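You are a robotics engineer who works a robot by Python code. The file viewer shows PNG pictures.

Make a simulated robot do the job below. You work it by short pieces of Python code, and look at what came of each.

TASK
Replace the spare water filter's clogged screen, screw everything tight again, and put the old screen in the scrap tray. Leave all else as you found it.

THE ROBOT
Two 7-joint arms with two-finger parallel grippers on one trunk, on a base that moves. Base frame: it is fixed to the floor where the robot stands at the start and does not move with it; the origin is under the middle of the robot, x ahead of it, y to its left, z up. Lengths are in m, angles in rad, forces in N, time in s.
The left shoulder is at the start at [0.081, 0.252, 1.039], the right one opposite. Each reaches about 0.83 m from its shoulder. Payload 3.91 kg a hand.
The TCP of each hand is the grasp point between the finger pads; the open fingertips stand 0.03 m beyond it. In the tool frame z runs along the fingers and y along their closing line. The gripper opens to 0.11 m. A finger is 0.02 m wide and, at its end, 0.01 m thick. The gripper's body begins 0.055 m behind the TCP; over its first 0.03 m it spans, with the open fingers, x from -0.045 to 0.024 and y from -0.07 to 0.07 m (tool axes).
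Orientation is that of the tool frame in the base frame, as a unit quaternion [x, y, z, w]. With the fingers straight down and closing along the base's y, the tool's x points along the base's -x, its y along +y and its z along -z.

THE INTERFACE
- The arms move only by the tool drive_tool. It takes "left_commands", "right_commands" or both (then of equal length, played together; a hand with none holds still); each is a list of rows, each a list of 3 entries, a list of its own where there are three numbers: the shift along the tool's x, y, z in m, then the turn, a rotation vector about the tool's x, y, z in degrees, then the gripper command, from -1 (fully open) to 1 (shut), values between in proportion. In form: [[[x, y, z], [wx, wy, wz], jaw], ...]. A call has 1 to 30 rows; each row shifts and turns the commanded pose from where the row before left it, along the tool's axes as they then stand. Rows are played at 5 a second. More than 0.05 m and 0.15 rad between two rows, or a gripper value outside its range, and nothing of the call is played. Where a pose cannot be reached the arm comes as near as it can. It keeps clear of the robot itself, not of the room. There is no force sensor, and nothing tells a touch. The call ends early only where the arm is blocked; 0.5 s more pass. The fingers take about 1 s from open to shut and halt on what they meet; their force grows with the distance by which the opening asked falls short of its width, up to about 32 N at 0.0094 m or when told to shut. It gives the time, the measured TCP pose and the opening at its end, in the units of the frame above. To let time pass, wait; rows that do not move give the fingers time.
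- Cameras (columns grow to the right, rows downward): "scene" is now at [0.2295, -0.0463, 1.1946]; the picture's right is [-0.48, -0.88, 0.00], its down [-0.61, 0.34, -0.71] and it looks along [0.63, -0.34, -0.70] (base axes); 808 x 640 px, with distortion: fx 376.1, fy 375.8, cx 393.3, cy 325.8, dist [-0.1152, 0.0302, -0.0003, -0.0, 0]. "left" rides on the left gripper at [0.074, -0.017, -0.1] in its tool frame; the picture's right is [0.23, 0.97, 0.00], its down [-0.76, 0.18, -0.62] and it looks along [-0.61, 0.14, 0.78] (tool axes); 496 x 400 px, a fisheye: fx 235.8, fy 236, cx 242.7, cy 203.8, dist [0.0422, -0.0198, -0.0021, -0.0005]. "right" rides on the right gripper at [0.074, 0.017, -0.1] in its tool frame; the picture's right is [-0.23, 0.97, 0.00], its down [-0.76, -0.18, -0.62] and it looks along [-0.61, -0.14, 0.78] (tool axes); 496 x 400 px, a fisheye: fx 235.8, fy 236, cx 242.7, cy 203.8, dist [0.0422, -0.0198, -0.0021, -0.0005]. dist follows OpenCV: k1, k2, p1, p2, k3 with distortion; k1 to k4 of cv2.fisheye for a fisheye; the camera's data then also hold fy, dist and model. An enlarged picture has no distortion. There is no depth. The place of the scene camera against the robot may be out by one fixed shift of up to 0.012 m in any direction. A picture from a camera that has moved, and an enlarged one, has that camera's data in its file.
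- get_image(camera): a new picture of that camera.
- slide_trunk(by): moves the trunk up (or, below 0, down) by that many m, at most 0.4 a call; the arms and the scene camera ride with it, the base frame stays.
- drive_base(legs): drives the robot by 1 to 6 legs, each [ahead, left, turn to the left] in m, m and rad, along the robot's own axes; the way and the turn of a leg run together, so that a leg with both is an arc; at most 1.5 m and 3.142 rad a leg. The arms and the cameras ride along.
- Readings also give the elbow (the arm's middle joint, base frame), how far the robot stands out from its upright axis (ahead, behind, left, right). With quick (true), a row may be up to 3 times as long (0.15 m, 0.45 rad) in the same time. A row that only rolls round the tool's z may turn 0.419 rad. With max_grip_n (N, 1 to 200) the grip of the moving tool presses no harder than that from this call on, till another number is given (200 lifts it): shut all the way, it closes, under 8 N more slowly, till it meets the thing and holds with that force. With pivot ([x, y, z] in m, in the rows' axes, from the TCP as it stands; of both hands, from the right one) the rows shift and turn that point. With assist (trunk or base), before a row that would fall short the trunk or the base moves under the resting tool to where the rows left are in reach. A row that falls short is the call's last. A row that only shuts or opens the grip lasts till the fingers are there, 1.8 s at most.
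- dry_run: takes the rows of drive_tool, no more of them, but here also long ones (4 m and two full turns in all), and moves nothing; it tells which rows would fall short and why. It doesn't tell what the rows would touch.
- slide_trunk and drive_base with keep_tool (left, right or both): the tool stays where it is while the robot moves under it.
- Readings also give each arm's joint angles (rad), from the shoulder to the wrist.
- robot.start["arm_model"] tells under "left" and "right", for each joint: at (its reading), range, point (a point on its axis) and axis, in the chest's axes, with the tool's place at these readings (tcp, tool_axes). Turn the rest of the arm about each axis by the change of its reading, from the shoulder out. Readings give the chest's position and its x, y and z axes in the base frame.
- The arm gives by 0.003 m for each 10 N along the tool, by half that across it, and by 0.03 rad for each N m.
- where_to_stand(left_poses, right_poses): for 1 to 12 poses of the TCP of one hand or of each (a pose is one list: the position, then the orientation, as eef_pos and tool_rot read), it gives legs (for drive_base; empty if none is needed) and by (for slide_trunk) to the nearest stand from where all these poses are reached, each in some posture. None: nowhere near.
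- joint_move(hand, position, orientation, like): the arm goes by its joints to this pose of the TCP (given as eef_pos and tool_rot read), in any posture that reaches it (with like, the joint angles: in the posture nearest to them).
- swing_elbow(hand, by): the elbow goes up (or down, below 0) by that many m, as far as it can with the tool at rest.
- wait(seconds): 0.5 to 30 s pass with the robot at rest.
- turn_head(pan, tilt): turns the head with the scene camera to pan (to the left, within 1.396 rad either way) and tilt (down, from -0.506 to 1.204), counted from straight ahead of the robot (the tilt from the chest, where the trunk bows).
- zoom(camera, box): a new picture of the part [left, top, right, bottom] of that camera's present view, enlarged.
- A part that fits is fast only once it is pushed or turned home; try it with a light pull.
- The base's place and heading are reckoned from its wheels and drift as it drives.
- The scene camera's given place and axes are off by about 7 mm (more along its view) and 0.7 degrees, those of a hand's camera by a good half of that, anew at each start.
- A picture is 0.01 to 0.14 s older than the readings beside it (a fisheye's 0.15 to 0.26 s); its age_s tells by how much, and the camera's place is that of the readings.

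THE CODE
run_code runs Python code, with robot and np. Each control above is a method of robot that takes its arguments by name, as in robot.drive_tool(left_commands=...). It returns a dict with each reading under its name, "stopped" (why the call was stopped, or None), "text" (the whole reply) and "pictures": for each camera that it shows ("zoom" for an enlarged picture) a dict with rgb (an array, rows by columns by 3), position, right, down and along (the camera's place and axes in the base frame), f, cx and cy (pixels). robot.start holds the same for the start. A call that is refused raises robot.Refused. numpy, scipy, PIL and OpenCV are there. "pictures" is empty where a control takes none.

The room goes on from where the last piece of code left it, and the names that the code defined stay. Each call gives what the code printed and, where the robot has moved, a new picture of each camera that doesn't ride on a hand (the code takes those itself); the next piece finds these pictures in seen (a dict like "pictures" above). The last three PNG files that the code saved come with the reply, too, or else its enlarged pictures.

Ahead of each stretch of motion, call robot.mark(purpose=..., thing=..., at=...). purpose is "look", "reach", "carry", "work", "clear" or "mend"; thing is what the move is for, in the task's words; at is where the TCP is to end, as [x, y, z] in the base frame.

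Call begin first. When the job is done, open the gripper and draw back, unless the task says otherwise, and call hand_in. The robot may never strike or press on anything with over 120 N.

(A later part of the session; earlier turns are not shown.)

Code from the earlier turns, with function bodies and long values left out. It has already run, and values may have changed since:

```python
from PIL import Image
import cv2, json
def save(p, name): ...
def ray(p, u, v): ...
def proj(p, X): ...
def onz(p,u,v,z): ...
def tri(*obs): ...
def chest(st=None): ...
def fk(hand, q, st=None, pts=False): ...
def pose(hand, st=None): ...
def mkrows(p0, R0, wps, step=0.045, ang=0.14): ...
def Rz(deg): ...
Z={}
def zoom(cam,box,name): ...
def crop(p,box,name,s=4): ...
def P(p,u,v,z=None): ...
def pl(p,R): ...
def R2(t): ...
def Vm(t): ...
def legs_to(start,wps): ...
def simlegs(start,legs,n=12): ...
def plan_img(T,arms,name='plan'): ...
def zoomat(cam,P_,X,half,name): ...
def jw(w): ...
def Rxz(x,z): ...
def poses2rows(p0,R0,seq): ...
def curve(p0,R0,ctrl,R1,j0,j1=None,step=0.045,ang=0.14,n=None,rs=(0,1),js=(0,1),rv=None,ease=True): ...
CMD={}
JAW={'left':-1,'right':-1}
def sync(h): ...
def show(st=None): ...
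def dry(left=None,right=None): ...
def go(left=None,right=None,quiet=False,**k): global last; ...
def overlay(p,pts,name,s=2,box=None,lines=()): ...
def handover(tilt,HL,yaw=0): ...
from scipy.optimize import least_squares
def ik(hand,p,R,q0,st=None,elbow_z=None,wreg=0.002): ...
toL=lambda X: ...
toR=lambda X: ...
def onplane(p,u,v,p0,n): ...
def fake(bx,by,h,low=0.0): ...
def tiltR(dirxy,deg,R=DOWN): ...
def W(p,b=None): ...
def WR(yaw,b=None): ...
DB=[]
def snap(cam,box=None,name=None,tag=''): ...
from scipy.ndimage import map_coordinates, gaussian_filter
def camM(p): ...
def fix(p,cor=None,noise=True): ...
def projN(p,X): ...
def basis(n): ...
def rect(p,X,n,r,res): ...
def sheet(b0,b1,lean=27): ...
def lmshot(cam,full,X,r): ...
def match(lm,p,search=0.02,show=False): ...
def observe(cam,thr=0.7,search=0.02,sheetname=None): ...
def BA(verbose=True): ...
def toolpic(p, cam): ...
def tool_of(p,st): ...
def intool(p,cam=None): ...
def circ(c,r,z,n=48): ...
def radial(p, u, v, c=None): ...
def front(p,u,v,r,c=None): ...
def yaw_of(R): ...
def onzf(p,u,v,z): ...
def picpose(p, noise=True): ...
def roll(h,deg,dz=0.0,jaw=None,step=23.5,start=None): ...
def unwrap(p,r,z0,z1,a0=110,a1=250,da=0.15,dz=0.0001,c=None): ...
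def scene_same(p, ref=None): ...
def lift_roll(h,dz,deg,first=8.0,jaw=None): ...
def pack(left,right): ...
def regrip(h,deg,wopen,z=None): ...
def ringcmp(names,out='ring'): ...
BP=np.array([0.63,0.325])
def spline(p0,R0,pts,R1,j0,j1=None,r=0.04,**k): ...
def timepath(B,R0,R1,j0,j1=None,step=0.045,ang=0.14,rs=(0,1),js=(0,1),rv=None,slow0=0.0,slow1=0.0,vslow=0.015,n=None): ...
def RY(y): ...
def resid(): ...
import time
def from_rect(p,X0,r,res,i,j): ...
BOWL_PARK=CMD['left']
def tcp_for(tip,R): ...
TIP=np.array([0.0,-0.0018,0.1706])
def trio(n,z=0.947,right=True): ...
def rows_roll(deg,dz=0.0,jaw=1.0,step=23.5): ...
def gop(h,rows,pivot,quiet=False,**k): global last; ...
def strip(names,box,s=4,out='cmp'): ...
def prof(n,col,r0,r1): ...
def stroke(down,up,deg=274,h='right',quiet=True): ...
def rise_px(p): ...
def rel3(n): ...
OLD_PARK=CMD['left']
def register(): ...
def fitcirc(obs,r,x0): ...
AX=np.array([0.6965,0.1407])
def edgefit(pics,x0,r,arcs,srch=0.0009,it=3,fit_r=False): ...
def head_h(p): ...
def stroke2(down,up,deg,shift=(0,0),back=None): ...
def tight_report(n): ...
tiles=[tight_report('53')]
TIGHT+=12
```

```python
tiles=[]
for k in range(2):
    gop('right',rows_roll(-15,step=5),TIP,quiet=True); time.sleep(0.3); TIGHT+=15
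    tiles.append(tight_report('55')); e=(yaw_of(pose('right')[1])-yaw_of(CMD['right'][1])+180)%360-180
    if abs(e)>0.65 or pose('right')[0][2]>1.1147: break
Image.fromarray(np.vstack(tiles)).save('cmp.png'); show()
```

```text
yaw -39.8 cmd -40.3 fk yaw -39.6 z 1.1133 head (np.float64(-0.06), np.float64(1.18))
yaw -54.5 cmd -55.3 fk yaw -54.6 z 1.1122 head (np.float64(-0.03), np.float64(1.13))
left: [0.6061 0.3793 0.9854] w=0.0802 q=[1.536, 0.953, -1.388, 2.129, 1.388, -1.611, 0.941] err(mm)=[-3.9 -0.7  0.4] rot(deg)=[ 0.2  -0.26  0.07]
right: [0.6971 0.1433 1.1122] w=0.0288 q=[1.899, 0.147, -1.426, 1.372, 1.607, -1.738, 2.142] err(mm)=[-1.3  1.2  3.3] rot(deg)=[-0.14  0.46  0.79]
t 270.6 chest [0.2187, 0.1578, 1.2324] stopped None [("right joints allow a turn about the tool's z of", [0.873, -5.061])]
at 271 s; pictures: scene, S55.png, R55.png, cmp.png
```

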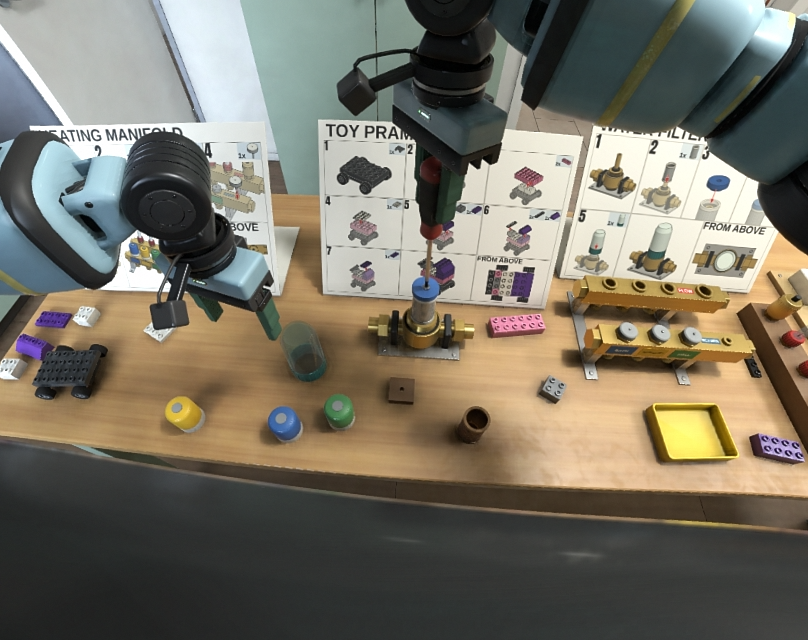

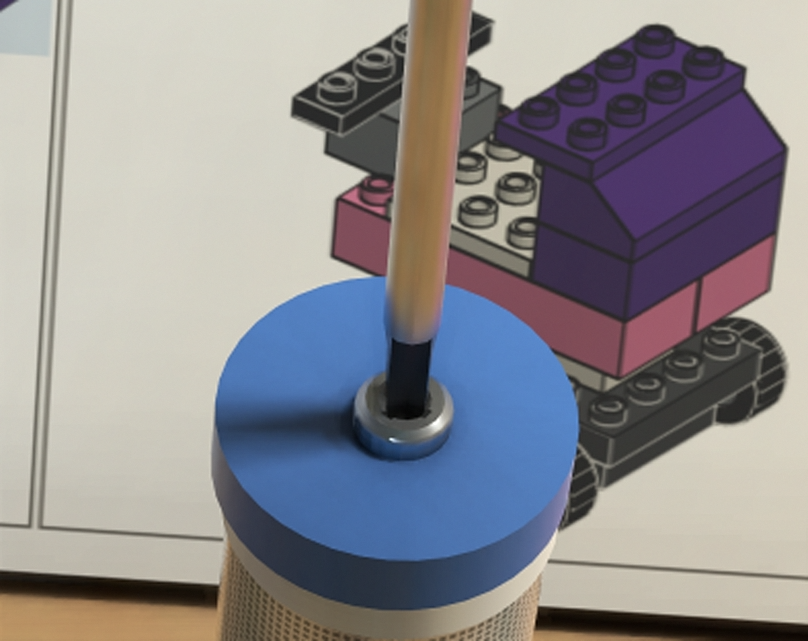

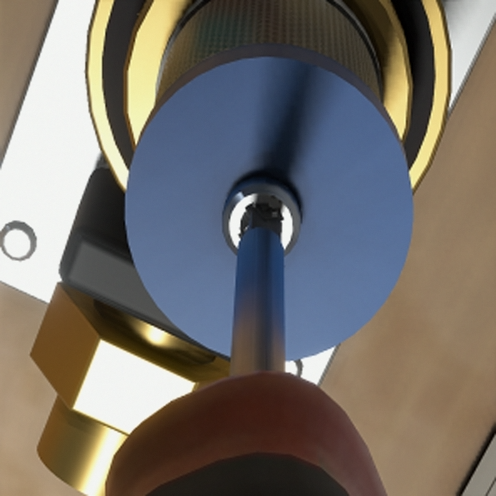

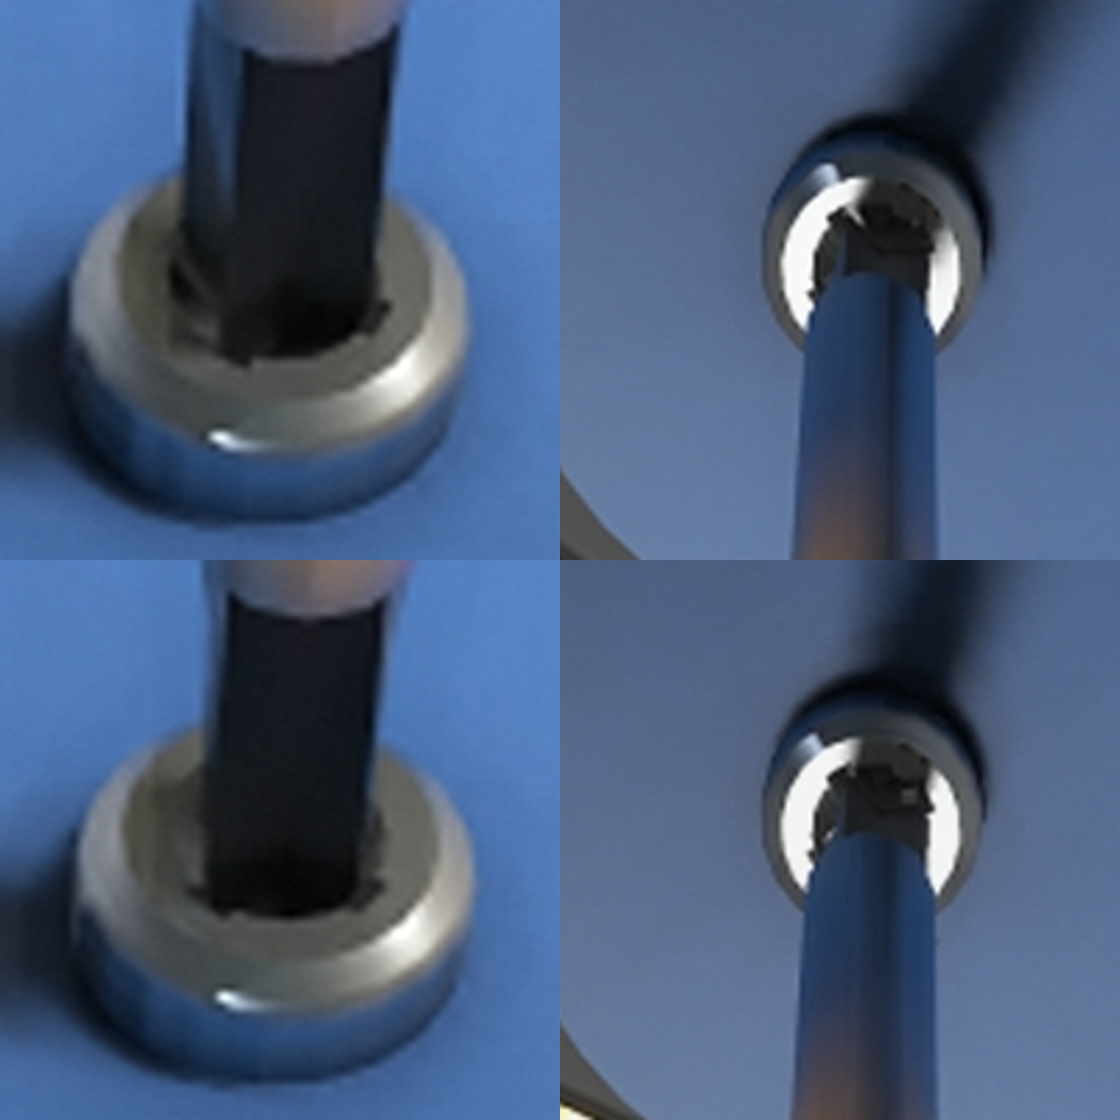

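```python
tiles=[]
for k in range(2):
    gop('right',(rows_roll(0,-0.002) if k==0 else [])+rows_roll(-12,step=4),TIP,quiet=True); time.sleep(0.3); TIGHT+=12
    tiles.append(tight_report('56')); e=(yaw_of(pose('right')[1])-yaw_of(CMD['right'][1])+180)%360-180
    if abs(e)>1.3 or pose('right')[0][2]>1.1142: break
Image.fromarray(np.vstack(tiles)).save('cmp.png'); show()
```

```text
yaw -66.3 cmd -67.3 fk yaw -66.2 z 1.113 head (np.float64(-0.01), np.float64(1.27))
yaw -78.6 cmd -79.3 fk yaw -78.4 z 1.1135 head (np.float64(0.11), np.float64(1.53))
left: [0.606  0.3793 0.9851] w=0.0802 q=[1.531, 0.951, -1.391, 2.126, 1.384, -1.607, 0.939] err(mm)=[-4.  -0.7  0.1] rot(deg)=[ 0.2  -0.26  0.07]
right: [0.6954 0.1432 1.1135] w=0.0288 q=[1.899, 0.145, -1.438, 1.375, 1.607, -1.73, 2.562] err(mm)=[-3.3  1.8  6.6] rot(deg)=[-0.4  -0.12  0.75]
t 272.6 chest [0.2169, 0.1597, 1.2339] stopped None [("right joints allow a turn about the tool's z of", [0.349, -5.585])]
at 273 s; pictures: scene, S56.png, R56.png, cmp.png
```

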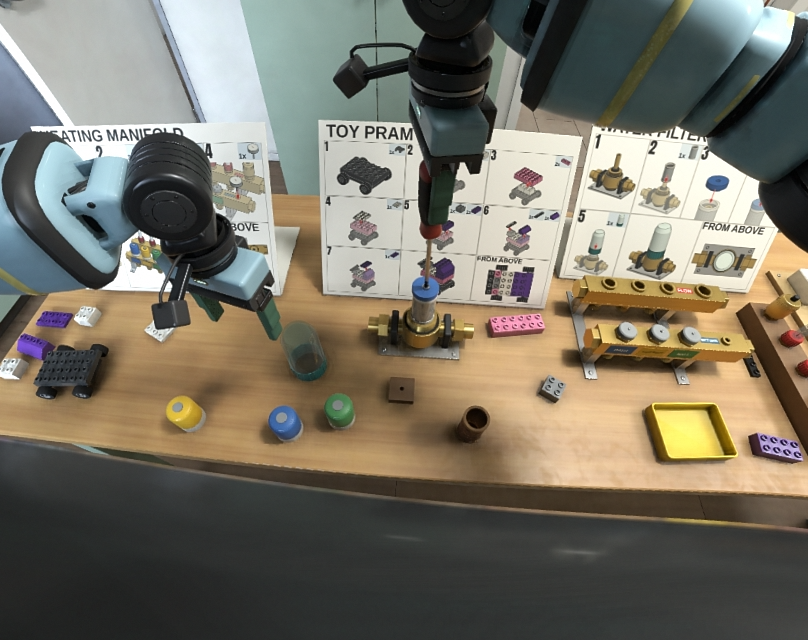

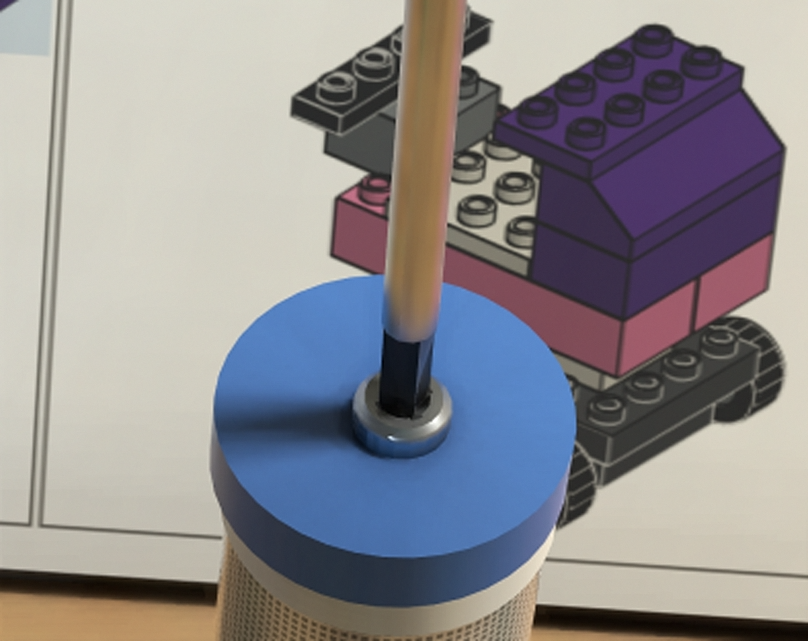

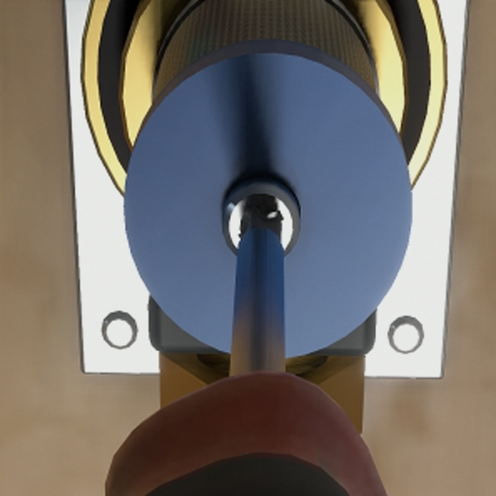

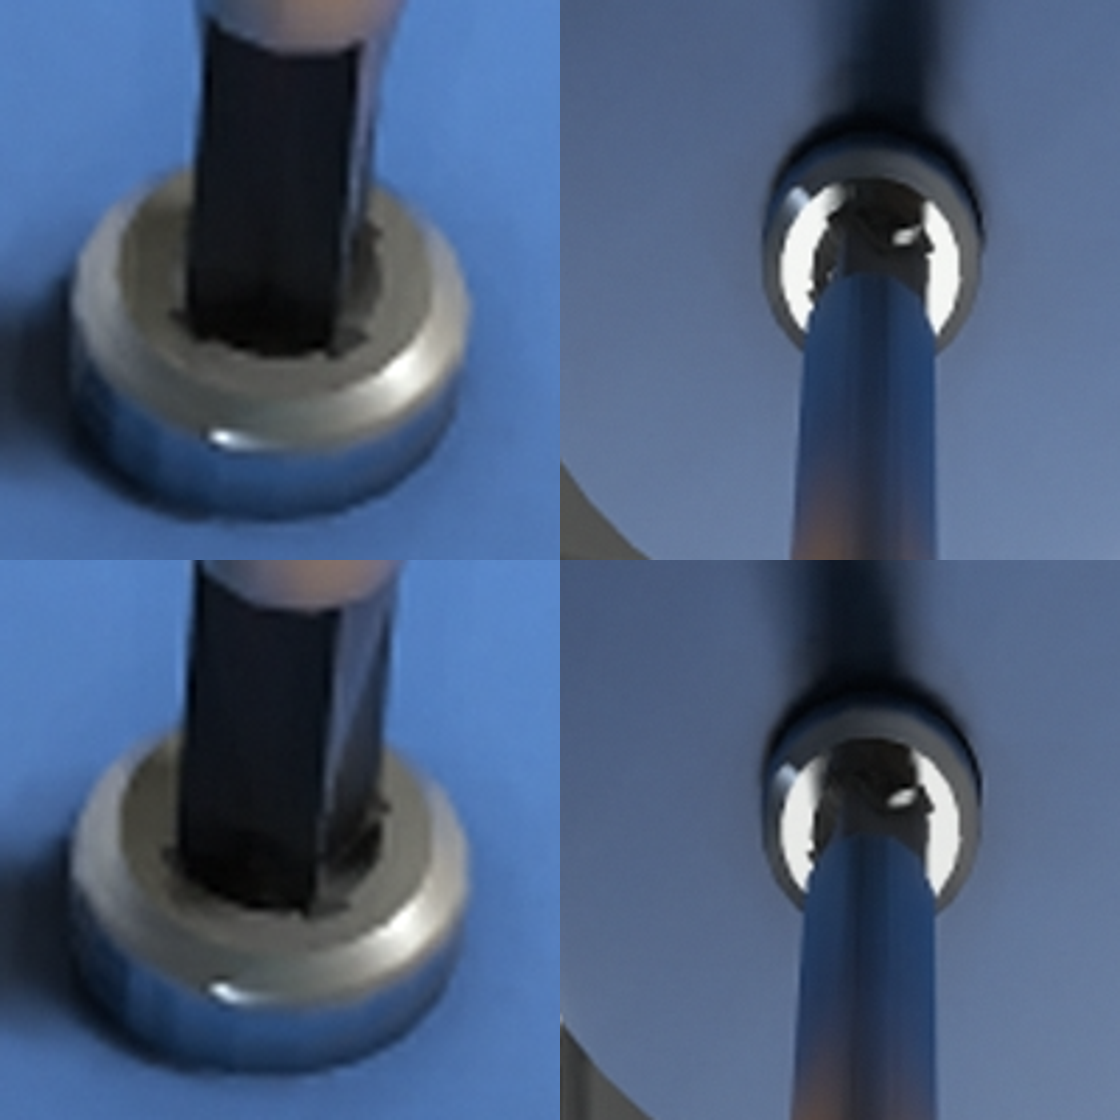

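```python
gop('right',rows_roll(8)+rows_roll(0,0.0135)+rows_roll(182),TIP); time.sleep(0.4)
trio('57'); register()
s_,l_,r_=[fix(Z[c+'57']) for c in 'SLR']
Image.fromarray(np.clip(np.hstack([rect(p,np.r_[AX,0.9465],[0,0,1],0.008,0.00004) for p in (s_,r_)]),0,255).astype(np.uint8)).save('cross.png')
print(yaw_of(CMD['right'][1]))
cap=edgefit([s_,l_,r_],np.r_[0.6972,0.1412,0.9424],0.020,[[(0,360)],[(0,360)],[(0,360)]],fit_r=True,srch=0.0012); print('cap',cap)
cap=edgefit([fix(scene_same(Z['S24'])),fix(Z['L24']),fix(Z['R24'])],np.r_[AX,0.9424],0.020,[[(0,360)],[(0,360)],[(0,360)]],fit_r=True,srch=0.0012); print('cap at first',cap)
```

```text
left: [0.6066 0.3794 0.9839] w=0.0802 q=[1.534, 0.953, -1.389, 2.129, 1.386, -1.611, 0.941] err(mm)=[-3.4 -0.6 -1.1] rot(deg)=[ 0.21 -0.14  0.07]
right: [0.6944 0.1408 1.1212] w=0.0288 q=[1.888, 0.155, -1.391, 1.395, 1.592, -1.763, -0.721] err(mm)=[-0.8  0.3  0.8] rot(deg)=[ 0.25 -0.04 -0.34]
t 275.1 chest [0.2186, 0.1595, 1.2318] stopped None [("right joints allow a turn about the tool's z of", [3.665, -2.269])]
scene ['yel:0.97', 'blu:0.99', 'grn:0.99', 'hole:0.99', 'boltR:0.99', 'mb1:1.00', 'mb2:0.99', 'pram0:1.00', 'pram2:1.00', 'pram3:1.00', 'pram5:1.00', 'pram6:1.00', 'pram7:1.00', 'pram8:1.00', 'man2:1.00', 'wf0:1.00', 'wf1:1.00', 'wf2:1.00', 'wf3:1.00']
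right ['blu:0.84', 'grn:0.86', 'hole:0.90', 'pram0:0.98', 'pram1:0.98', 'pram3:0.97', 'pram4:0.98', 'pram6:0.96', 'pram8:0.95']
left ['yel:0.82', 'blu:0.77', 'grn:0.82', 'hole:0.98', 'pram2:0.94', 'pram5:0.89', 'man1:0.96']
110.69998999999987
cap (array([0.697 , 0.1413, 0.9424, 0.02  ]), 333, 0.0812746727543584)
cap at first (array([0.6965, 0.1406, 0.9425, 0.02  ]), 341, 0.0829342697580733)
at 275 s; pictures: scene, L57.png, R57.png, cross.png
```

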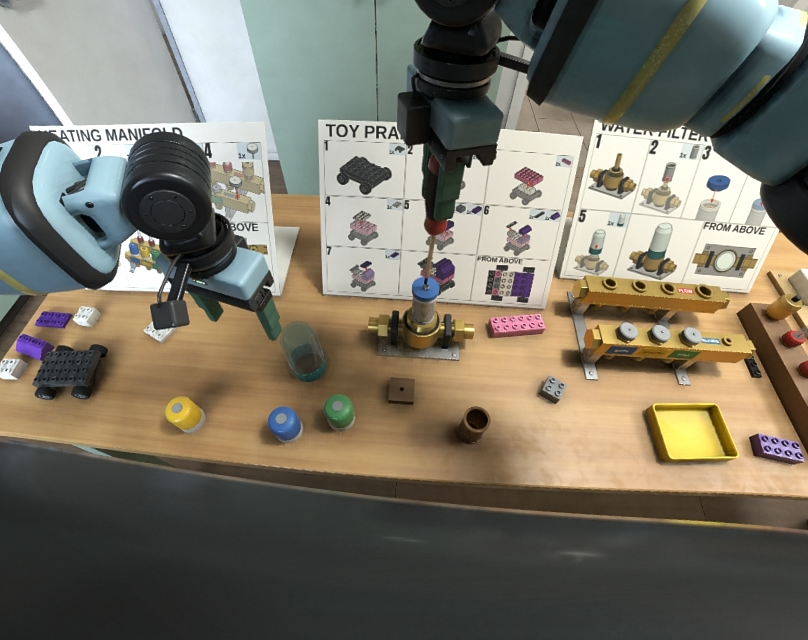

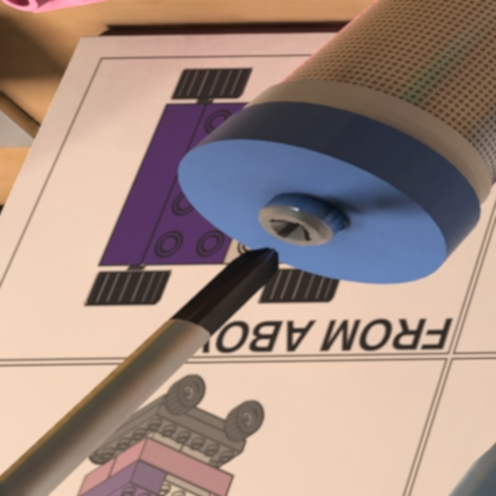

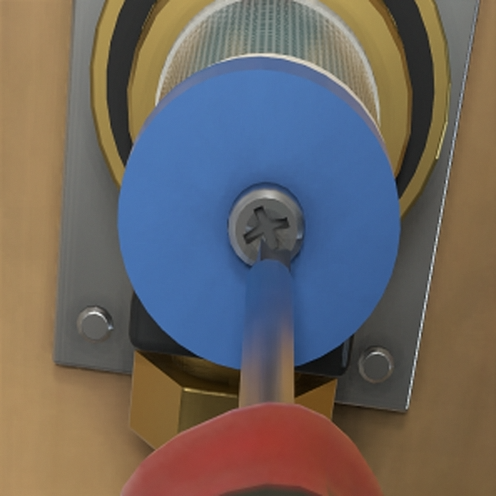

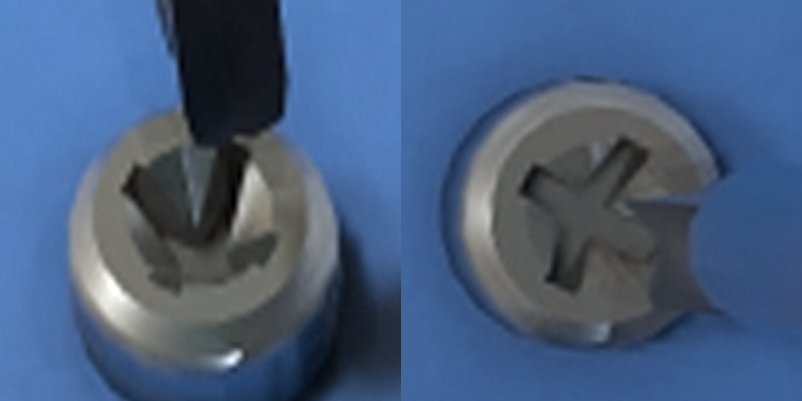

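```python
gop('right',rows_roll(5.5,-0.004)+rows_roll(0,-0.005)+rows_roll(0,-0.0045),TIP); time.sleep(0.3)
tiles=[tight_report('58')]
for k,d in enumerate((26,15)):
    gop('right',rows_roll(-d,step=5.3),TIP,quiet=True); time.sleep(0.3)
    tiles.append(tight_report('58')); e=(yaw_of(pose('right')[1])-yaw_of(CMD['right'][1])+180)%360-180
    if abs(e)>1.6 or pose('right')[0][2]>1.1147: break
Image.fromarray(np.vstack(tiles)).save('cmp.png'); show()
```

```text
left: [0.6072 0.3801 0.9834] w=0.0802 q=[1.532, 0.953, -1.389, 2.128, 1.386, -1.609, 0.939] err(mm)=[-2.8  0.1 -1.6] rot(deg)=[ 0.2  -0.26  0.07]
right: [0.695  0.1403 1.1139] w=0.0288 q=[1.874, 0.155, -1.396, 1.4, 1.573, -1.758, -0.822] err(mm)=[-0.3 -0.   7. ] rot(deg)=[-0.14 -0.45 -0.21]
t 276.0 chest [0.2167, 0.1598, 1.2319] stopped None [("right joints allow a turn about the tool's z of", [3.84, -2.094])]
yaw 116.0 cmd 116.2 fk yaw 116.1 z 1.1139 head (np.float64(0.03), np.float64(1.51))
yaw 91.1 cmd 90.2 fk yaw 91.2 z 1.1125 head (np.float64(-0.2), np.float64(1.1))
yaw 76.4 cmd 75.2 fk yaw 76.4 z 1.113 head (np.float64(-0.22), np.float64(1.13))
left: [0.6075 0.3801 0.9836] w=0.0802 q=[1.538, 0.953, -1.386, 2.131, 1.388, -1.613, 0.941] err(mm)=[-2.5  0.1 -1.4] rot(deg)=[ 0.2  -0.26  0.07]
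right: [0.6942 0.1441 1.113 ] w=0.0288 q=[1.883, 0.147, -1.401, 1.393, 1.578, -1.758, -0.127] err(mm)=[-1.   2.5  6.1] rot(deg)=[-0.45 -0.35  1.15]
t 278.4 chest [0.2198, 0.159, 1.2317] stopped None [("right joints allow a turn about the tool's z of", [3.142, -2.793])]
at 278 s; pictures: scene, S58.png, R58.png, cmp.png
```

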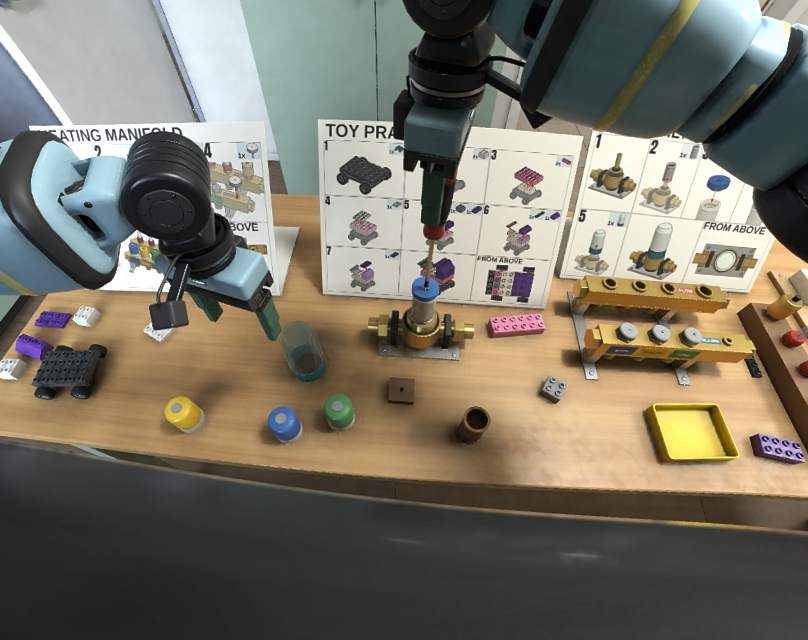

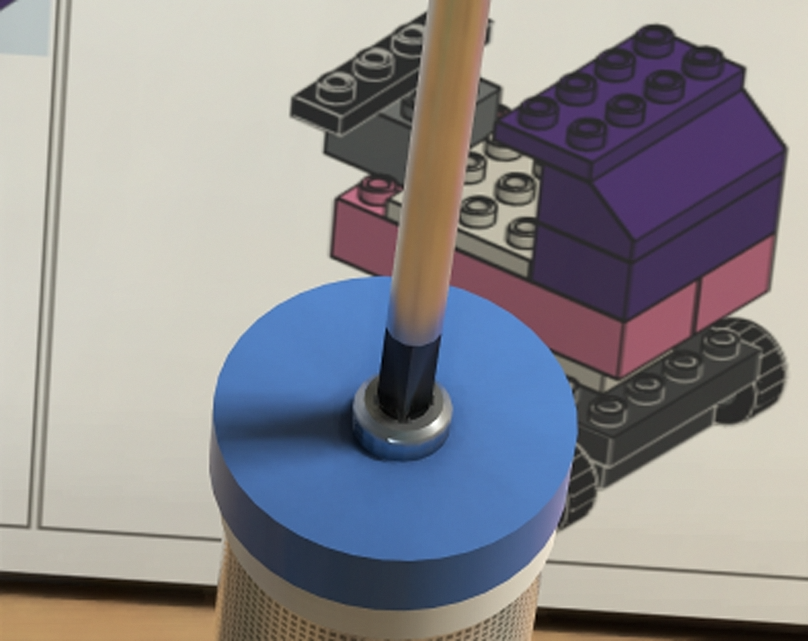

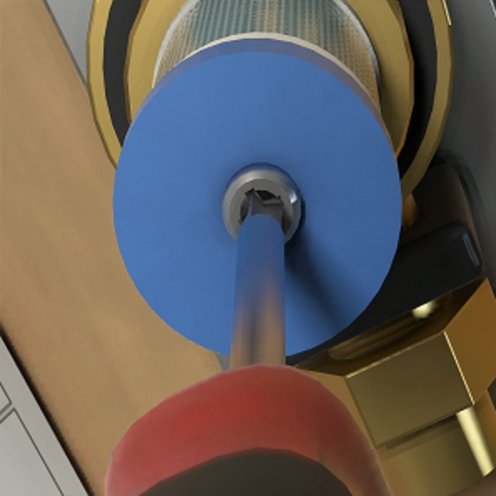

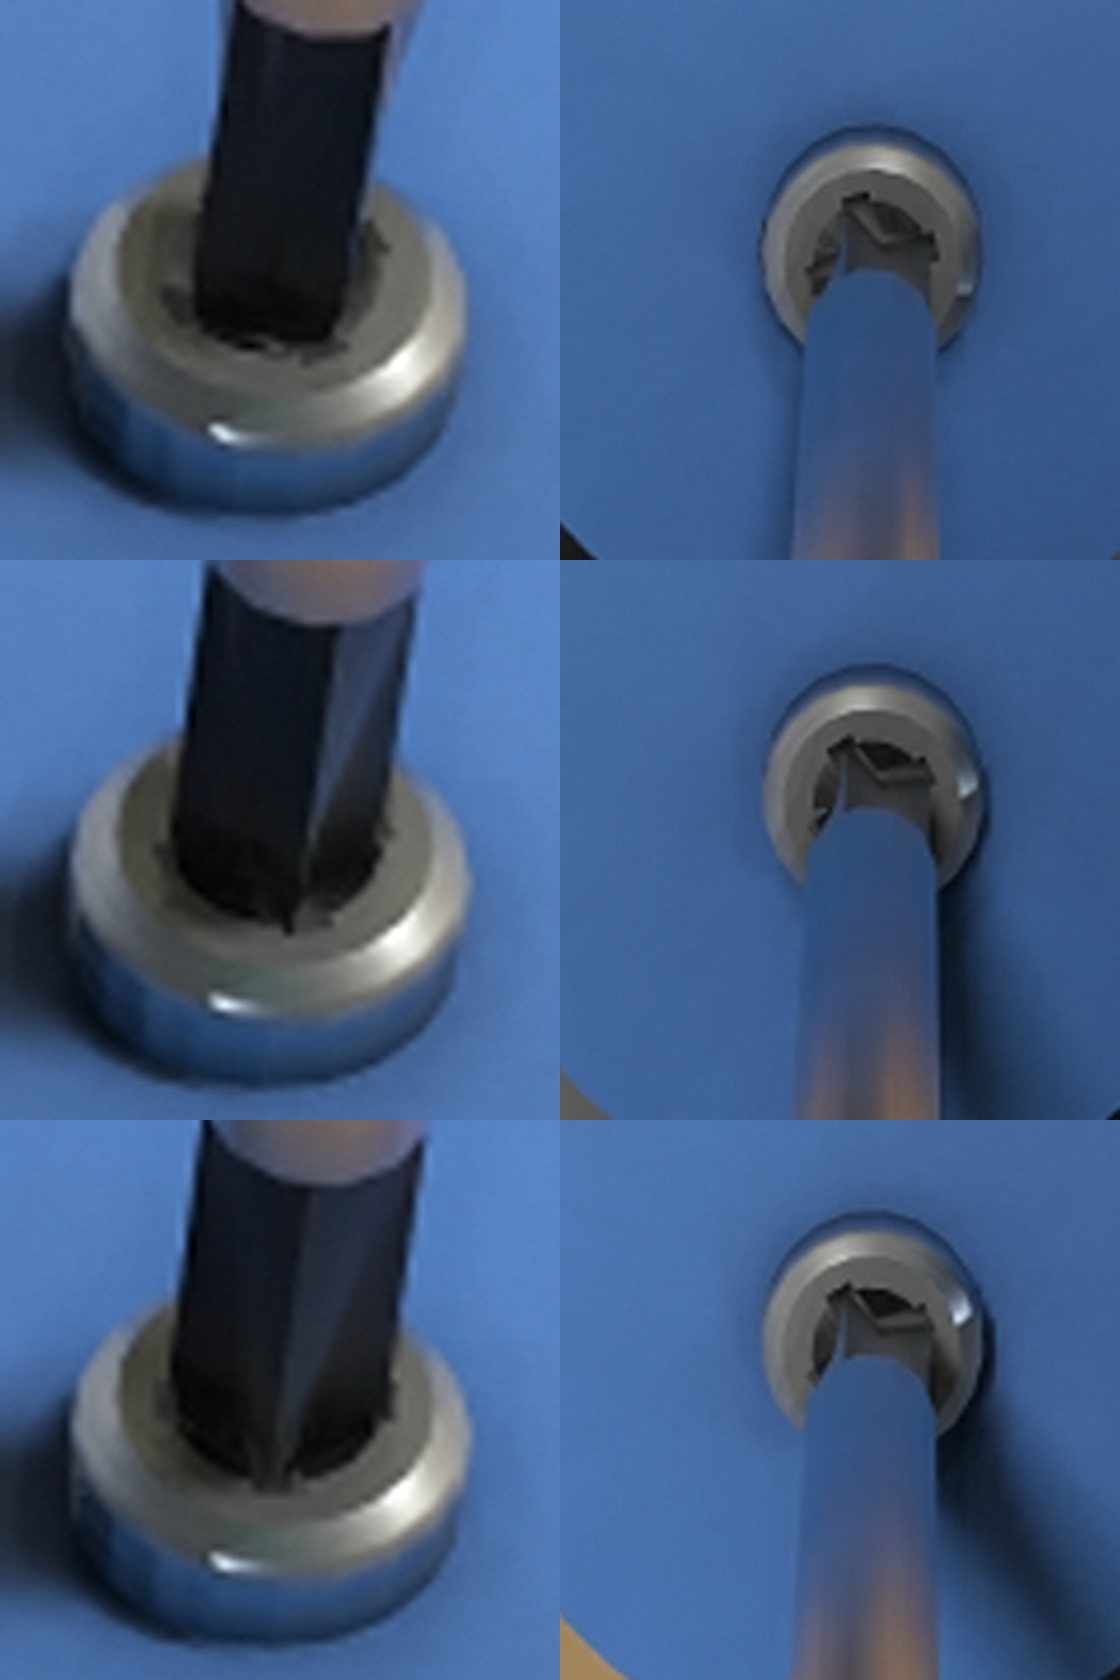

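```python
def headfit(n,guess,capc):
    ps=[fix(scene_same(Z['S'+n])),fix(Z['L'+n])]
    # register each picture on the cap's own rim, then fit the head's flat top
    out=[]
    for p in ps:
        def one(x0,r,srch,arcs):
            x=np.array(x0,float); im=gaussian_filter(p['rgb'].astype(np.float32),(0.8,0.8,0))
            for _ in range(4):
                Q=[]
                for a in np.radians(np.concatenate([np.arange(a0,a1,3.) for a0,a1 in arcs])):
                    rr=r+np.linspace(-srch,srch,61); G=np.c_[x[0]+rr*np.cos(a),x[1]+rr*np.sin(a),np.full(61,x[2])]; uv=projN(p,G)
                    g=np.stack([map_coordinates(im[...,c],[uv[:,1],uv[:,0]],order=1,mode='nearest') for c in range(3)],1)
                    d=np.linalg.norm(gaussian_filter(np.gradient(g,axis=0),(2,0)),axis=1); i=int(np.argmax(d))
                    if 2<i<58: Q.append(G[i,:2])
                Q=np.array(Q); s=least_squares(lambda y:(np.hypot(*(Q-y).T)-r)*1000,x[:2],loss='cauchy',f_scale=0.1,x_scale=1e-3); x[:2]=s.x
            return x
        c=one(np.r_[capc,0.9425],0.02,0.002,[(0,360)]); out.append((p,c))
    return out
tiles=[]
for n in ('24','28','29','30','57'):
    row=[]
    for p,c in headfit(n,0,AX):
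        row.append(rect(p,c,[0,0,1],0.015,0.0001))
    tiles.append(np.vstack(row))
Image.fromarray(np.clip(np.hstack(tiles),0,255).astype(np.uint8)).save('cmp.png')
a=np.hstack([np.array(Image.fromarray(Z[n]['rgb']).crop(b).resize((600,600),Image.LANCZOS)) for n,b in (('L24',(255,160,355,260)),('L57',(251,172,351,272)))])
b=np.hstack([np.array(Image.fromarray(Z[n]['rgb']).crop(b).resize((600,600),Image.LANCZOS)) for n,b in (('S24',(345,410,465,530)),('S57',(342,354,462,474)))])
Image.fromarray(np.vstack([a,b])).save('cmp2.png')
```

```text
at 278 s; pictures: cmp.png, cmp2.png
```

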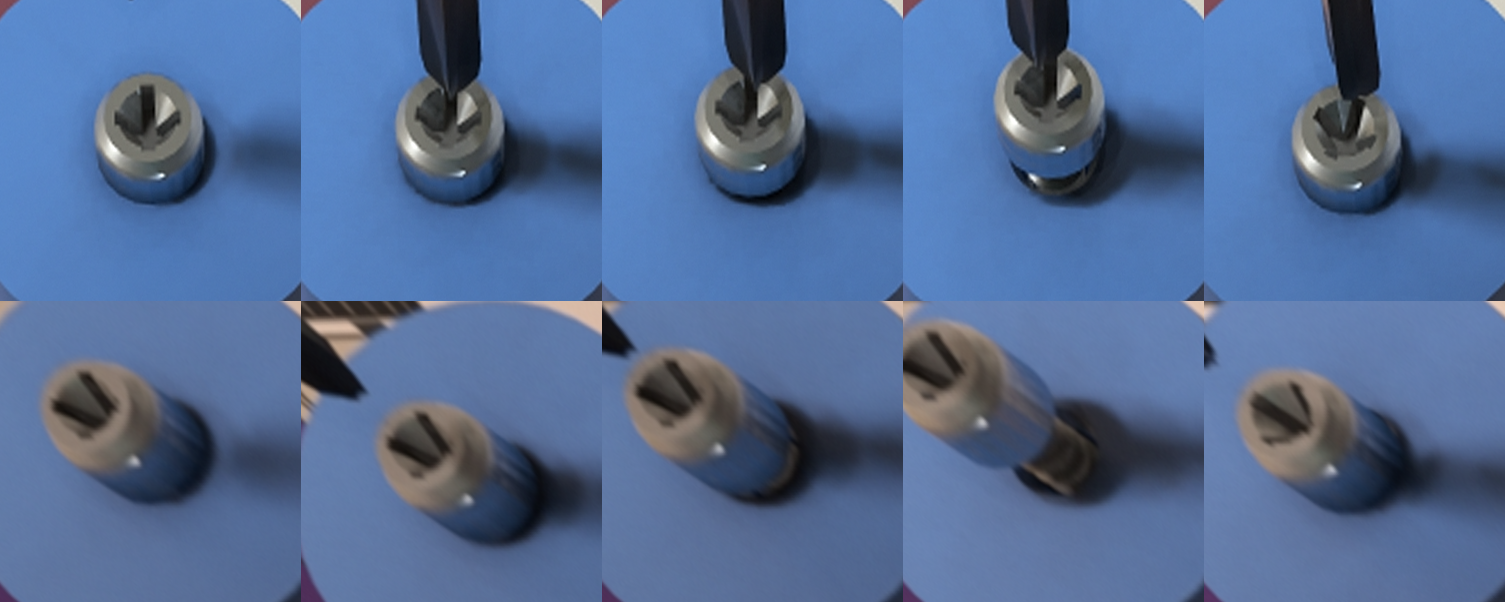

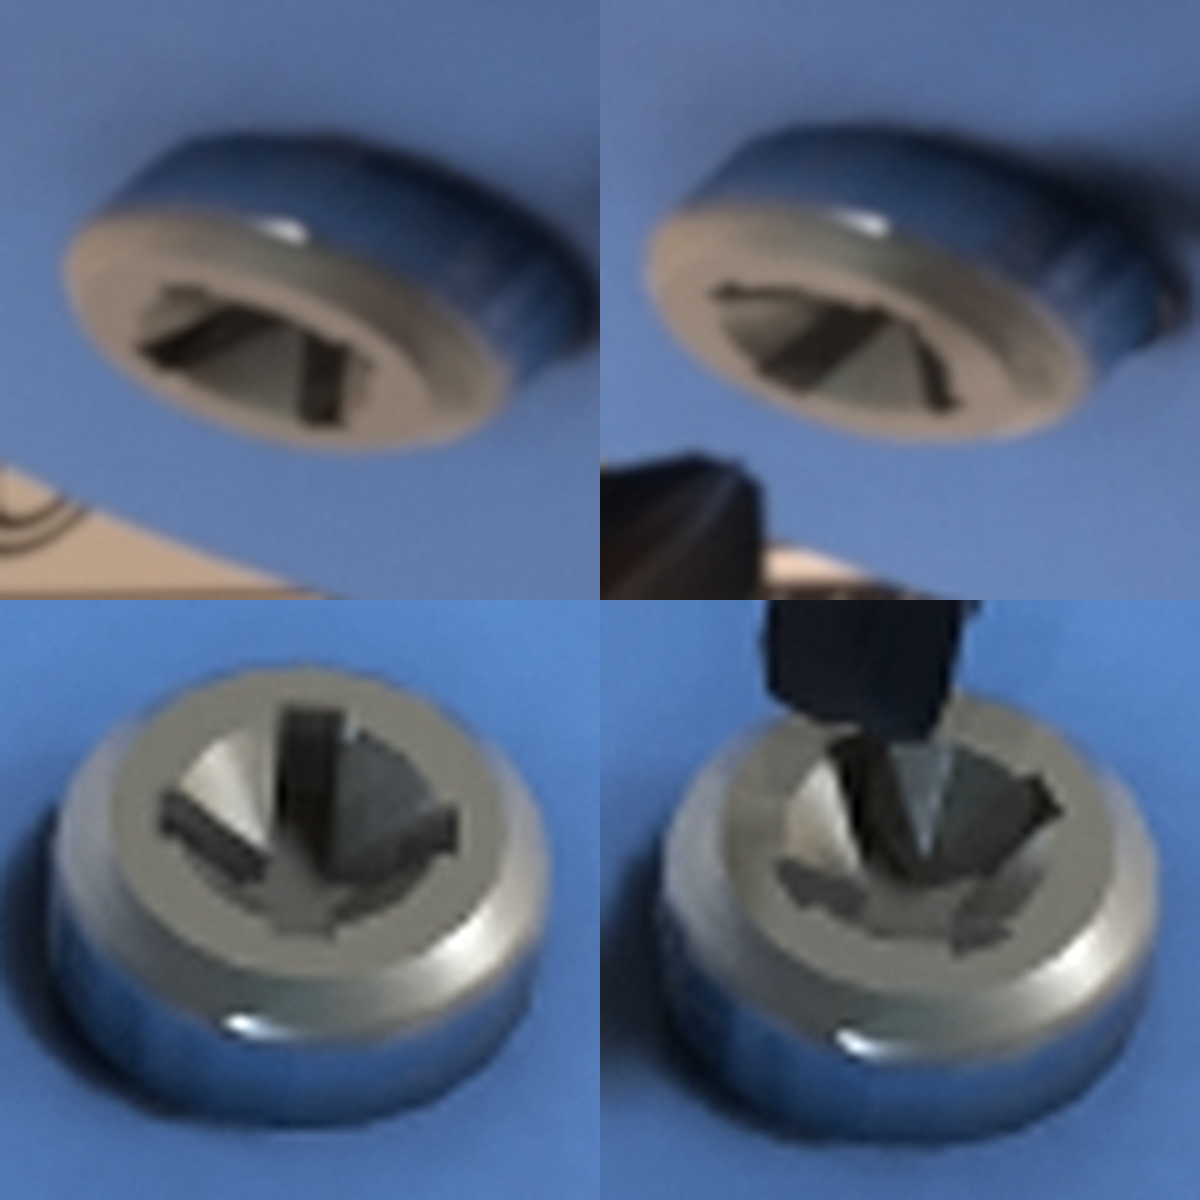

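```python
pics=[p for p in DB if p['cam']=='scene' and p.get('dist') is None and abs(p['f']-Z['S25']['f'])<5 and abs(p['cx']-Z['S25']['cx'])<2 and abs(p['cy']-Z['S25']['cy'])<60]
def subshift(a,b):
    w=np.eye(2,3,dtype=np.float32); (dx,dy),_=cv2.phaseCorrelate(a,b); w[0,2],w[1,2]=dx,dy
    _,w=cv2.findTransformECC(a,b,w,cv2.MOTION_TRANSLATION,(3,100,1e-6),None,3); return w[0,2],w[1,2]
def norm(p):
    dy=Z['S25']['cy']-p['cy']; return cv2.warpAffine(p['rgb'],np.float32([[1,0,0],[0,1,dy]]),(808,641),flags=cv2.INTER_CUBIC,borderMode=cv2.BORDER_REPLICATE)
ref=norm(Z['S25']); G=lambda im,b:im[b[1]:b[3],b[0]:b[2]].mean(2).astype(np.float32)
def edge(im,u0,u1,v0,v1):
    g=im[v0:v1,u0:u1].astype(float).mean(1); d=np.linalg.norm(np.gradient(gaussian_filter(g,(1,0)),axis=0),axis=1); i=int(np.argmax(d[1:-1]))+1
    return v0+i+0.5*(d[i-1]-d[i+1])/(d[i-1]-2*d[i]+d[i+1])
tab=[]; seen_t=set()
for p in pics:
    if p['t'] in seen_t: continue
    seen_t.add(p['t']); im=norm(p); dx,dy=subshift(G(ref,(590,60,800,460)),G(im,(590,60,800,460)))
    a,c=rise_px({'rgb':im}); tab.append((p['t'],dx,dy,c,c-a,edge(im,330,345,275,310)))
tab=np.array(tab)
for r_ in tab: print(np.round(r_,2))
```

```text
[135.6    2.63   1.16 569.09 441.55 291.5 ]
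[136.5   -0.     0.   566.81 439.25 288.97]
[138.3   -0.13  -0.77 564.47 437.15 287.14]
[140.9    1.29   1.09 568.34 438.52 289.12]
[144.     0.57   1.22 566.31 437.71 289.75]
[149.9    2.49   1.72 569.51 435.86 290.9 ]
[155.7    2.84   0.6  568.53 430.47 289.79]
[161.6    4.18   1.74 569.1  426.61 291.46]
[167.6    1.6    0.77 567.03 420.57 289.61]
[173.5    1.63   0.67 566.79 416.41 289.57]
[179.6   -0.15  -0.48 564.66 408.54 288.34]
[185.7    3.39   1.86 569.57 413.84 291.49]
[225.1    4.05   1.27 561.72 412.4  284.86]
[226.1    2.24   0.29 560.47 410.66 282.88]
[231.9    1.37   0.72 561.01 416.37 283.38]
[237.6    2.7    1.06 562.22 421.13 284.37]
[243.5    3.08   1.38 562.78 426.37 284.45]
[249.4    1.93   0.34 560.57 428.58 283.55]
[255.2    1.46   0.56 560.66 432.63 283.31]
[258.8    2.64   0.27 559.99 436.58 282.53]
[263.7    0.95  -0.37 558.65 436.69 281.49]
[264.9    0.39  -0.47 558.7  437.37 281.26]
[266.1    0.37  -0.21 559.91 438.51 281.51]
[266.9    0.37  -0.55 558.71 438.09 281.5 ]
[267.7    0.    -0.47 558.7  438.58 281.03]
[268.7    1.58  -0.52 558.71 438.55 281.65]
[269.7    0.41  -0.11 559.84 439.46 281.33]
[270.6    1.57  -0.17 559.95 439.14 281.78]
[271.6    0.47  -0.47 558.81 438.69 280.69]
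[272.6   -0.48  -1.17 556.81 437.49 279.8 ]
[275.1    1.88   0.98 562.17 442.22 283.55]
[276.    -0.57  -1.   557.04 438.09 279.53]
[277.5    0.9    0.2  560.5  440.51 281.33]
[278.4    1.18   0.09 560.21 440.5  281.24]
at 278 s; pictures: none, as the robot has not moved
```

```python
import inspect, time
print(TIP)
show()
```

```text
[ 0.     -0.0018  0.1706]
left: [0.6075 0.3801 0.9836] w=0.0802 q=[1.538, 0.953, -1.386, 2.131, 1.388, -1.613, 0.941] err(mm)=[-2.5  0.1 -1.4] rot(deg)=[ 0.2  -0.26  0.07]
right: [0.6942 0.1441 1.113 ] w=0.0288 q=[1.883, 0.147, -1.401, 1.393, 1.578, -1.758, -0.127] err(mm)=[-1.   2.5  6.1] rot(deg)=[-0.45 -0.35  1.15]
t 278.4 chest [0.2198, 0.159, 1.2317] stopped None [("right joints allow a turn about the tool's z of", [3.142, -2.793])]
at 278 s; pictures: none, as the robot has not moved
```

```python
p=snap('scene',None,'T0')
q=snap('left',None,'T0l')
print(BOWL_PARK, BP, AX, OLD_PARK, CMD['left'][0], yaw_of(CMD['left'][1]), JAW)
print([k for k in Z.keys()])
```

```text
(array([0.63 , 0.325, 0.869]), Rotation.from_matrix(array([[-1.,  0.,  0.],
                            [ 0.,  1.,  0.],
                            [ 0.,  0., -1.]]))) [0.63  0.325] [0.6965 0.1407] (array([0.53  , 0.06  , 0.8455]), Rotation.from_matrix(array([[-0.9659, -0.2588,  0.    ],
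                            [-0.2588,  0.9659,  0.    ],
                            [-0.    ,  0.    , -1.    ]]))) [0.61  0.38  0.985] -15.000000000000002 {'left': np.float64(-0.4545454545454546), 'right': 1.0}
['filter2', 'screen2', 'block2', 'leftend', 'red', 'mid', 'screwtop', 'ul', 'ur', 'Lroom', 'Sroom', 'Rroom', 'rack', 'rack2', 'body_r', 'body_l', 'sd4', 'side6', 'sd7', 'sd7l', 'sd7r', 'L8z', 'L9z', 'sd9', 'L10z', 'R10z', 'S10z', 'S10b', 'S11a', 'R11a', 'S11b', 'L11b', 'R12', 'F14', 'Rfing', 'Lfing', 'Rfil', 'F14b', 'L15z', 'F16', 'F17', 'F18', 'F19', 'F20', 'F21', 'F22', 'B23', 'F23', 'tipS', 'tipR', 'crossS', 'S24', 'R24', 'L24', 'S25', 'L25', 'R25', 'S26', 'L26', 'R26', 'S27', 'L27', 'R27', 'S28', 'L28', 'R28', 'S29', 'L29', 'R29', 'S30', 'L30', 'R30', 'S31', 'L31', 'R31', 'S32', 'L32', 'R32', 'S33', 'L33', 'S34', 'L34', 'R34', 'S35', 'L35', 'R35', 'WF', 'WF1', 'WF2', 'S36', 'L36', 'R36', 'S37', 'L37', 'R37', 'R38', 'S38', 'L39', 'S39', 'L40', 'S41', 'L41', 'R41', 'S42', 'L42', 'R42', 'S43', 'L43', 'S43f', 'S44', 'L44', 'R44', 'S45', 'L45', 'R45', 'S46', 'L46', 'R46', 'S47a', 'S47', 'R47', 'S48', 'L48', 'R48', 'S49', 'S50', 'L50', 'R50', 'S51', 'R51', 'S52', 'R52', 'S53', 'R53', 'S54', 'R54', 'S55', 'R55', 'S56', 'R56', 'S57', 'L57', 'R57', 'S58', 'R58', 'T0', 'T0l']
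at 278 s; pictures: T0.png, T0l.png
```

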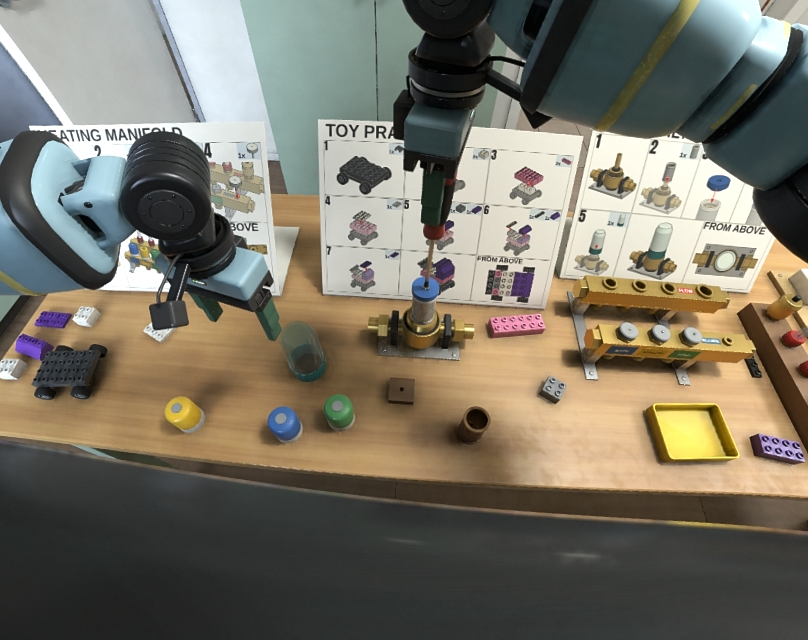

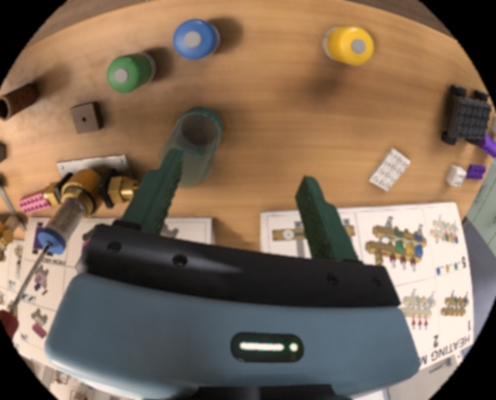

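```python
p=snap('scene',[265,305,345,395],'T1')
pf=fix(p)
overlay(pf,[],'o1',s=1,lines=[circ(BP,0.0285,0.799),circ(BP,0.0285,0.895)])
pR,RR_=CMD['right']
RW=np.array([0.62,-0.13,1.14])
# dry runs
pl,Rl=CMD['left']
for yw in (0,45,88):
    sl=spline(pl,Rl,[(0.63,0.325,0.965),(0.63,0.325,0.869)],RY(yw),jw(0.08),r=0.03,rs=(0,0.5),slow1=0.01)
    dry(left=sl)
    print(yw,len(sl))
```

```text
rows 6 every row is in reach
0 6
rows 11 every row is in reach
45 11
rows 16 every row is in reach
88 16
at 278 s; pictures: scene, T1.png, o1.png
```

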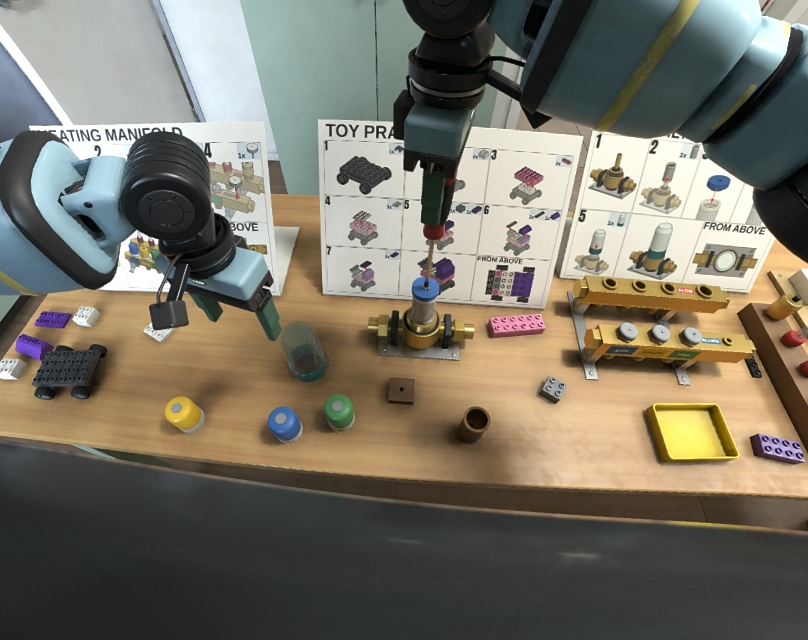

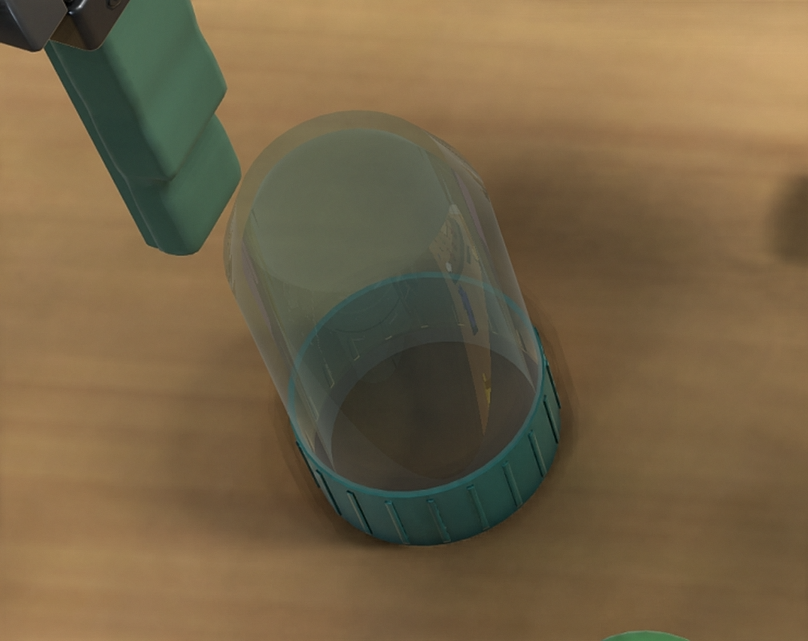

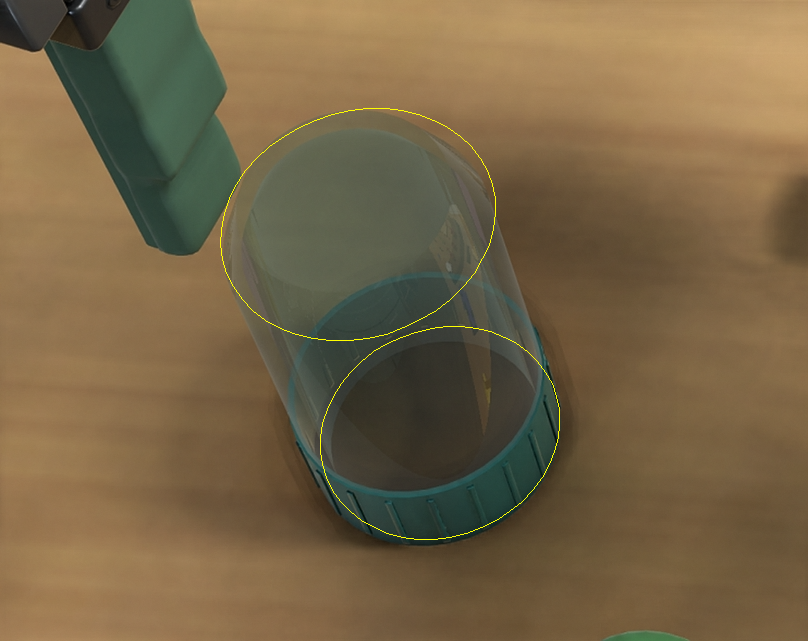

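```python
robot.mark(purpose='clear',thing='screwdriver out of the screen screw',at=[0.62,-0.13,1.14])
gop('right',rows_roll(4,0.005)+rows_roll(0,0.008)+rows_roll(0,0.02),TIP)
time.sleep(0.4)
a=snap('scene',[396,256,456,304],'S59'); print(head_h(a))
b=snap('right',[206,76,270,140],'R59')
```

```text
left: [0.6065 0.3806 0.9834] w=0.0802 q=[1.539, 0.955, -1.386, 2.133, 1.388, -1.613, 0.942] err(mm)=[-3.5  0.6 -1.6] rot(deg)=[ 0.2  -0.26  0.07]
right: [0.6949 0.1416 1.14  ] w=0.0288 q=[1.92, 0.138, -1.367, 1.37, 1.606, -1.801, -0.176] err(mm)=[-0.2  0.2  0.1] rot(deg)=[-0.26 -0.22 -0.32]
t 279.5 chest [0.2195, 0.1585, 1.2308] stopped None [("right joints allow a turn about the tool's z of", [3.142, -2.793])]
(np.float64(-0.39), np.float64(0.92))
at 279 s; pictures: scene, S59.png, R59.png
```

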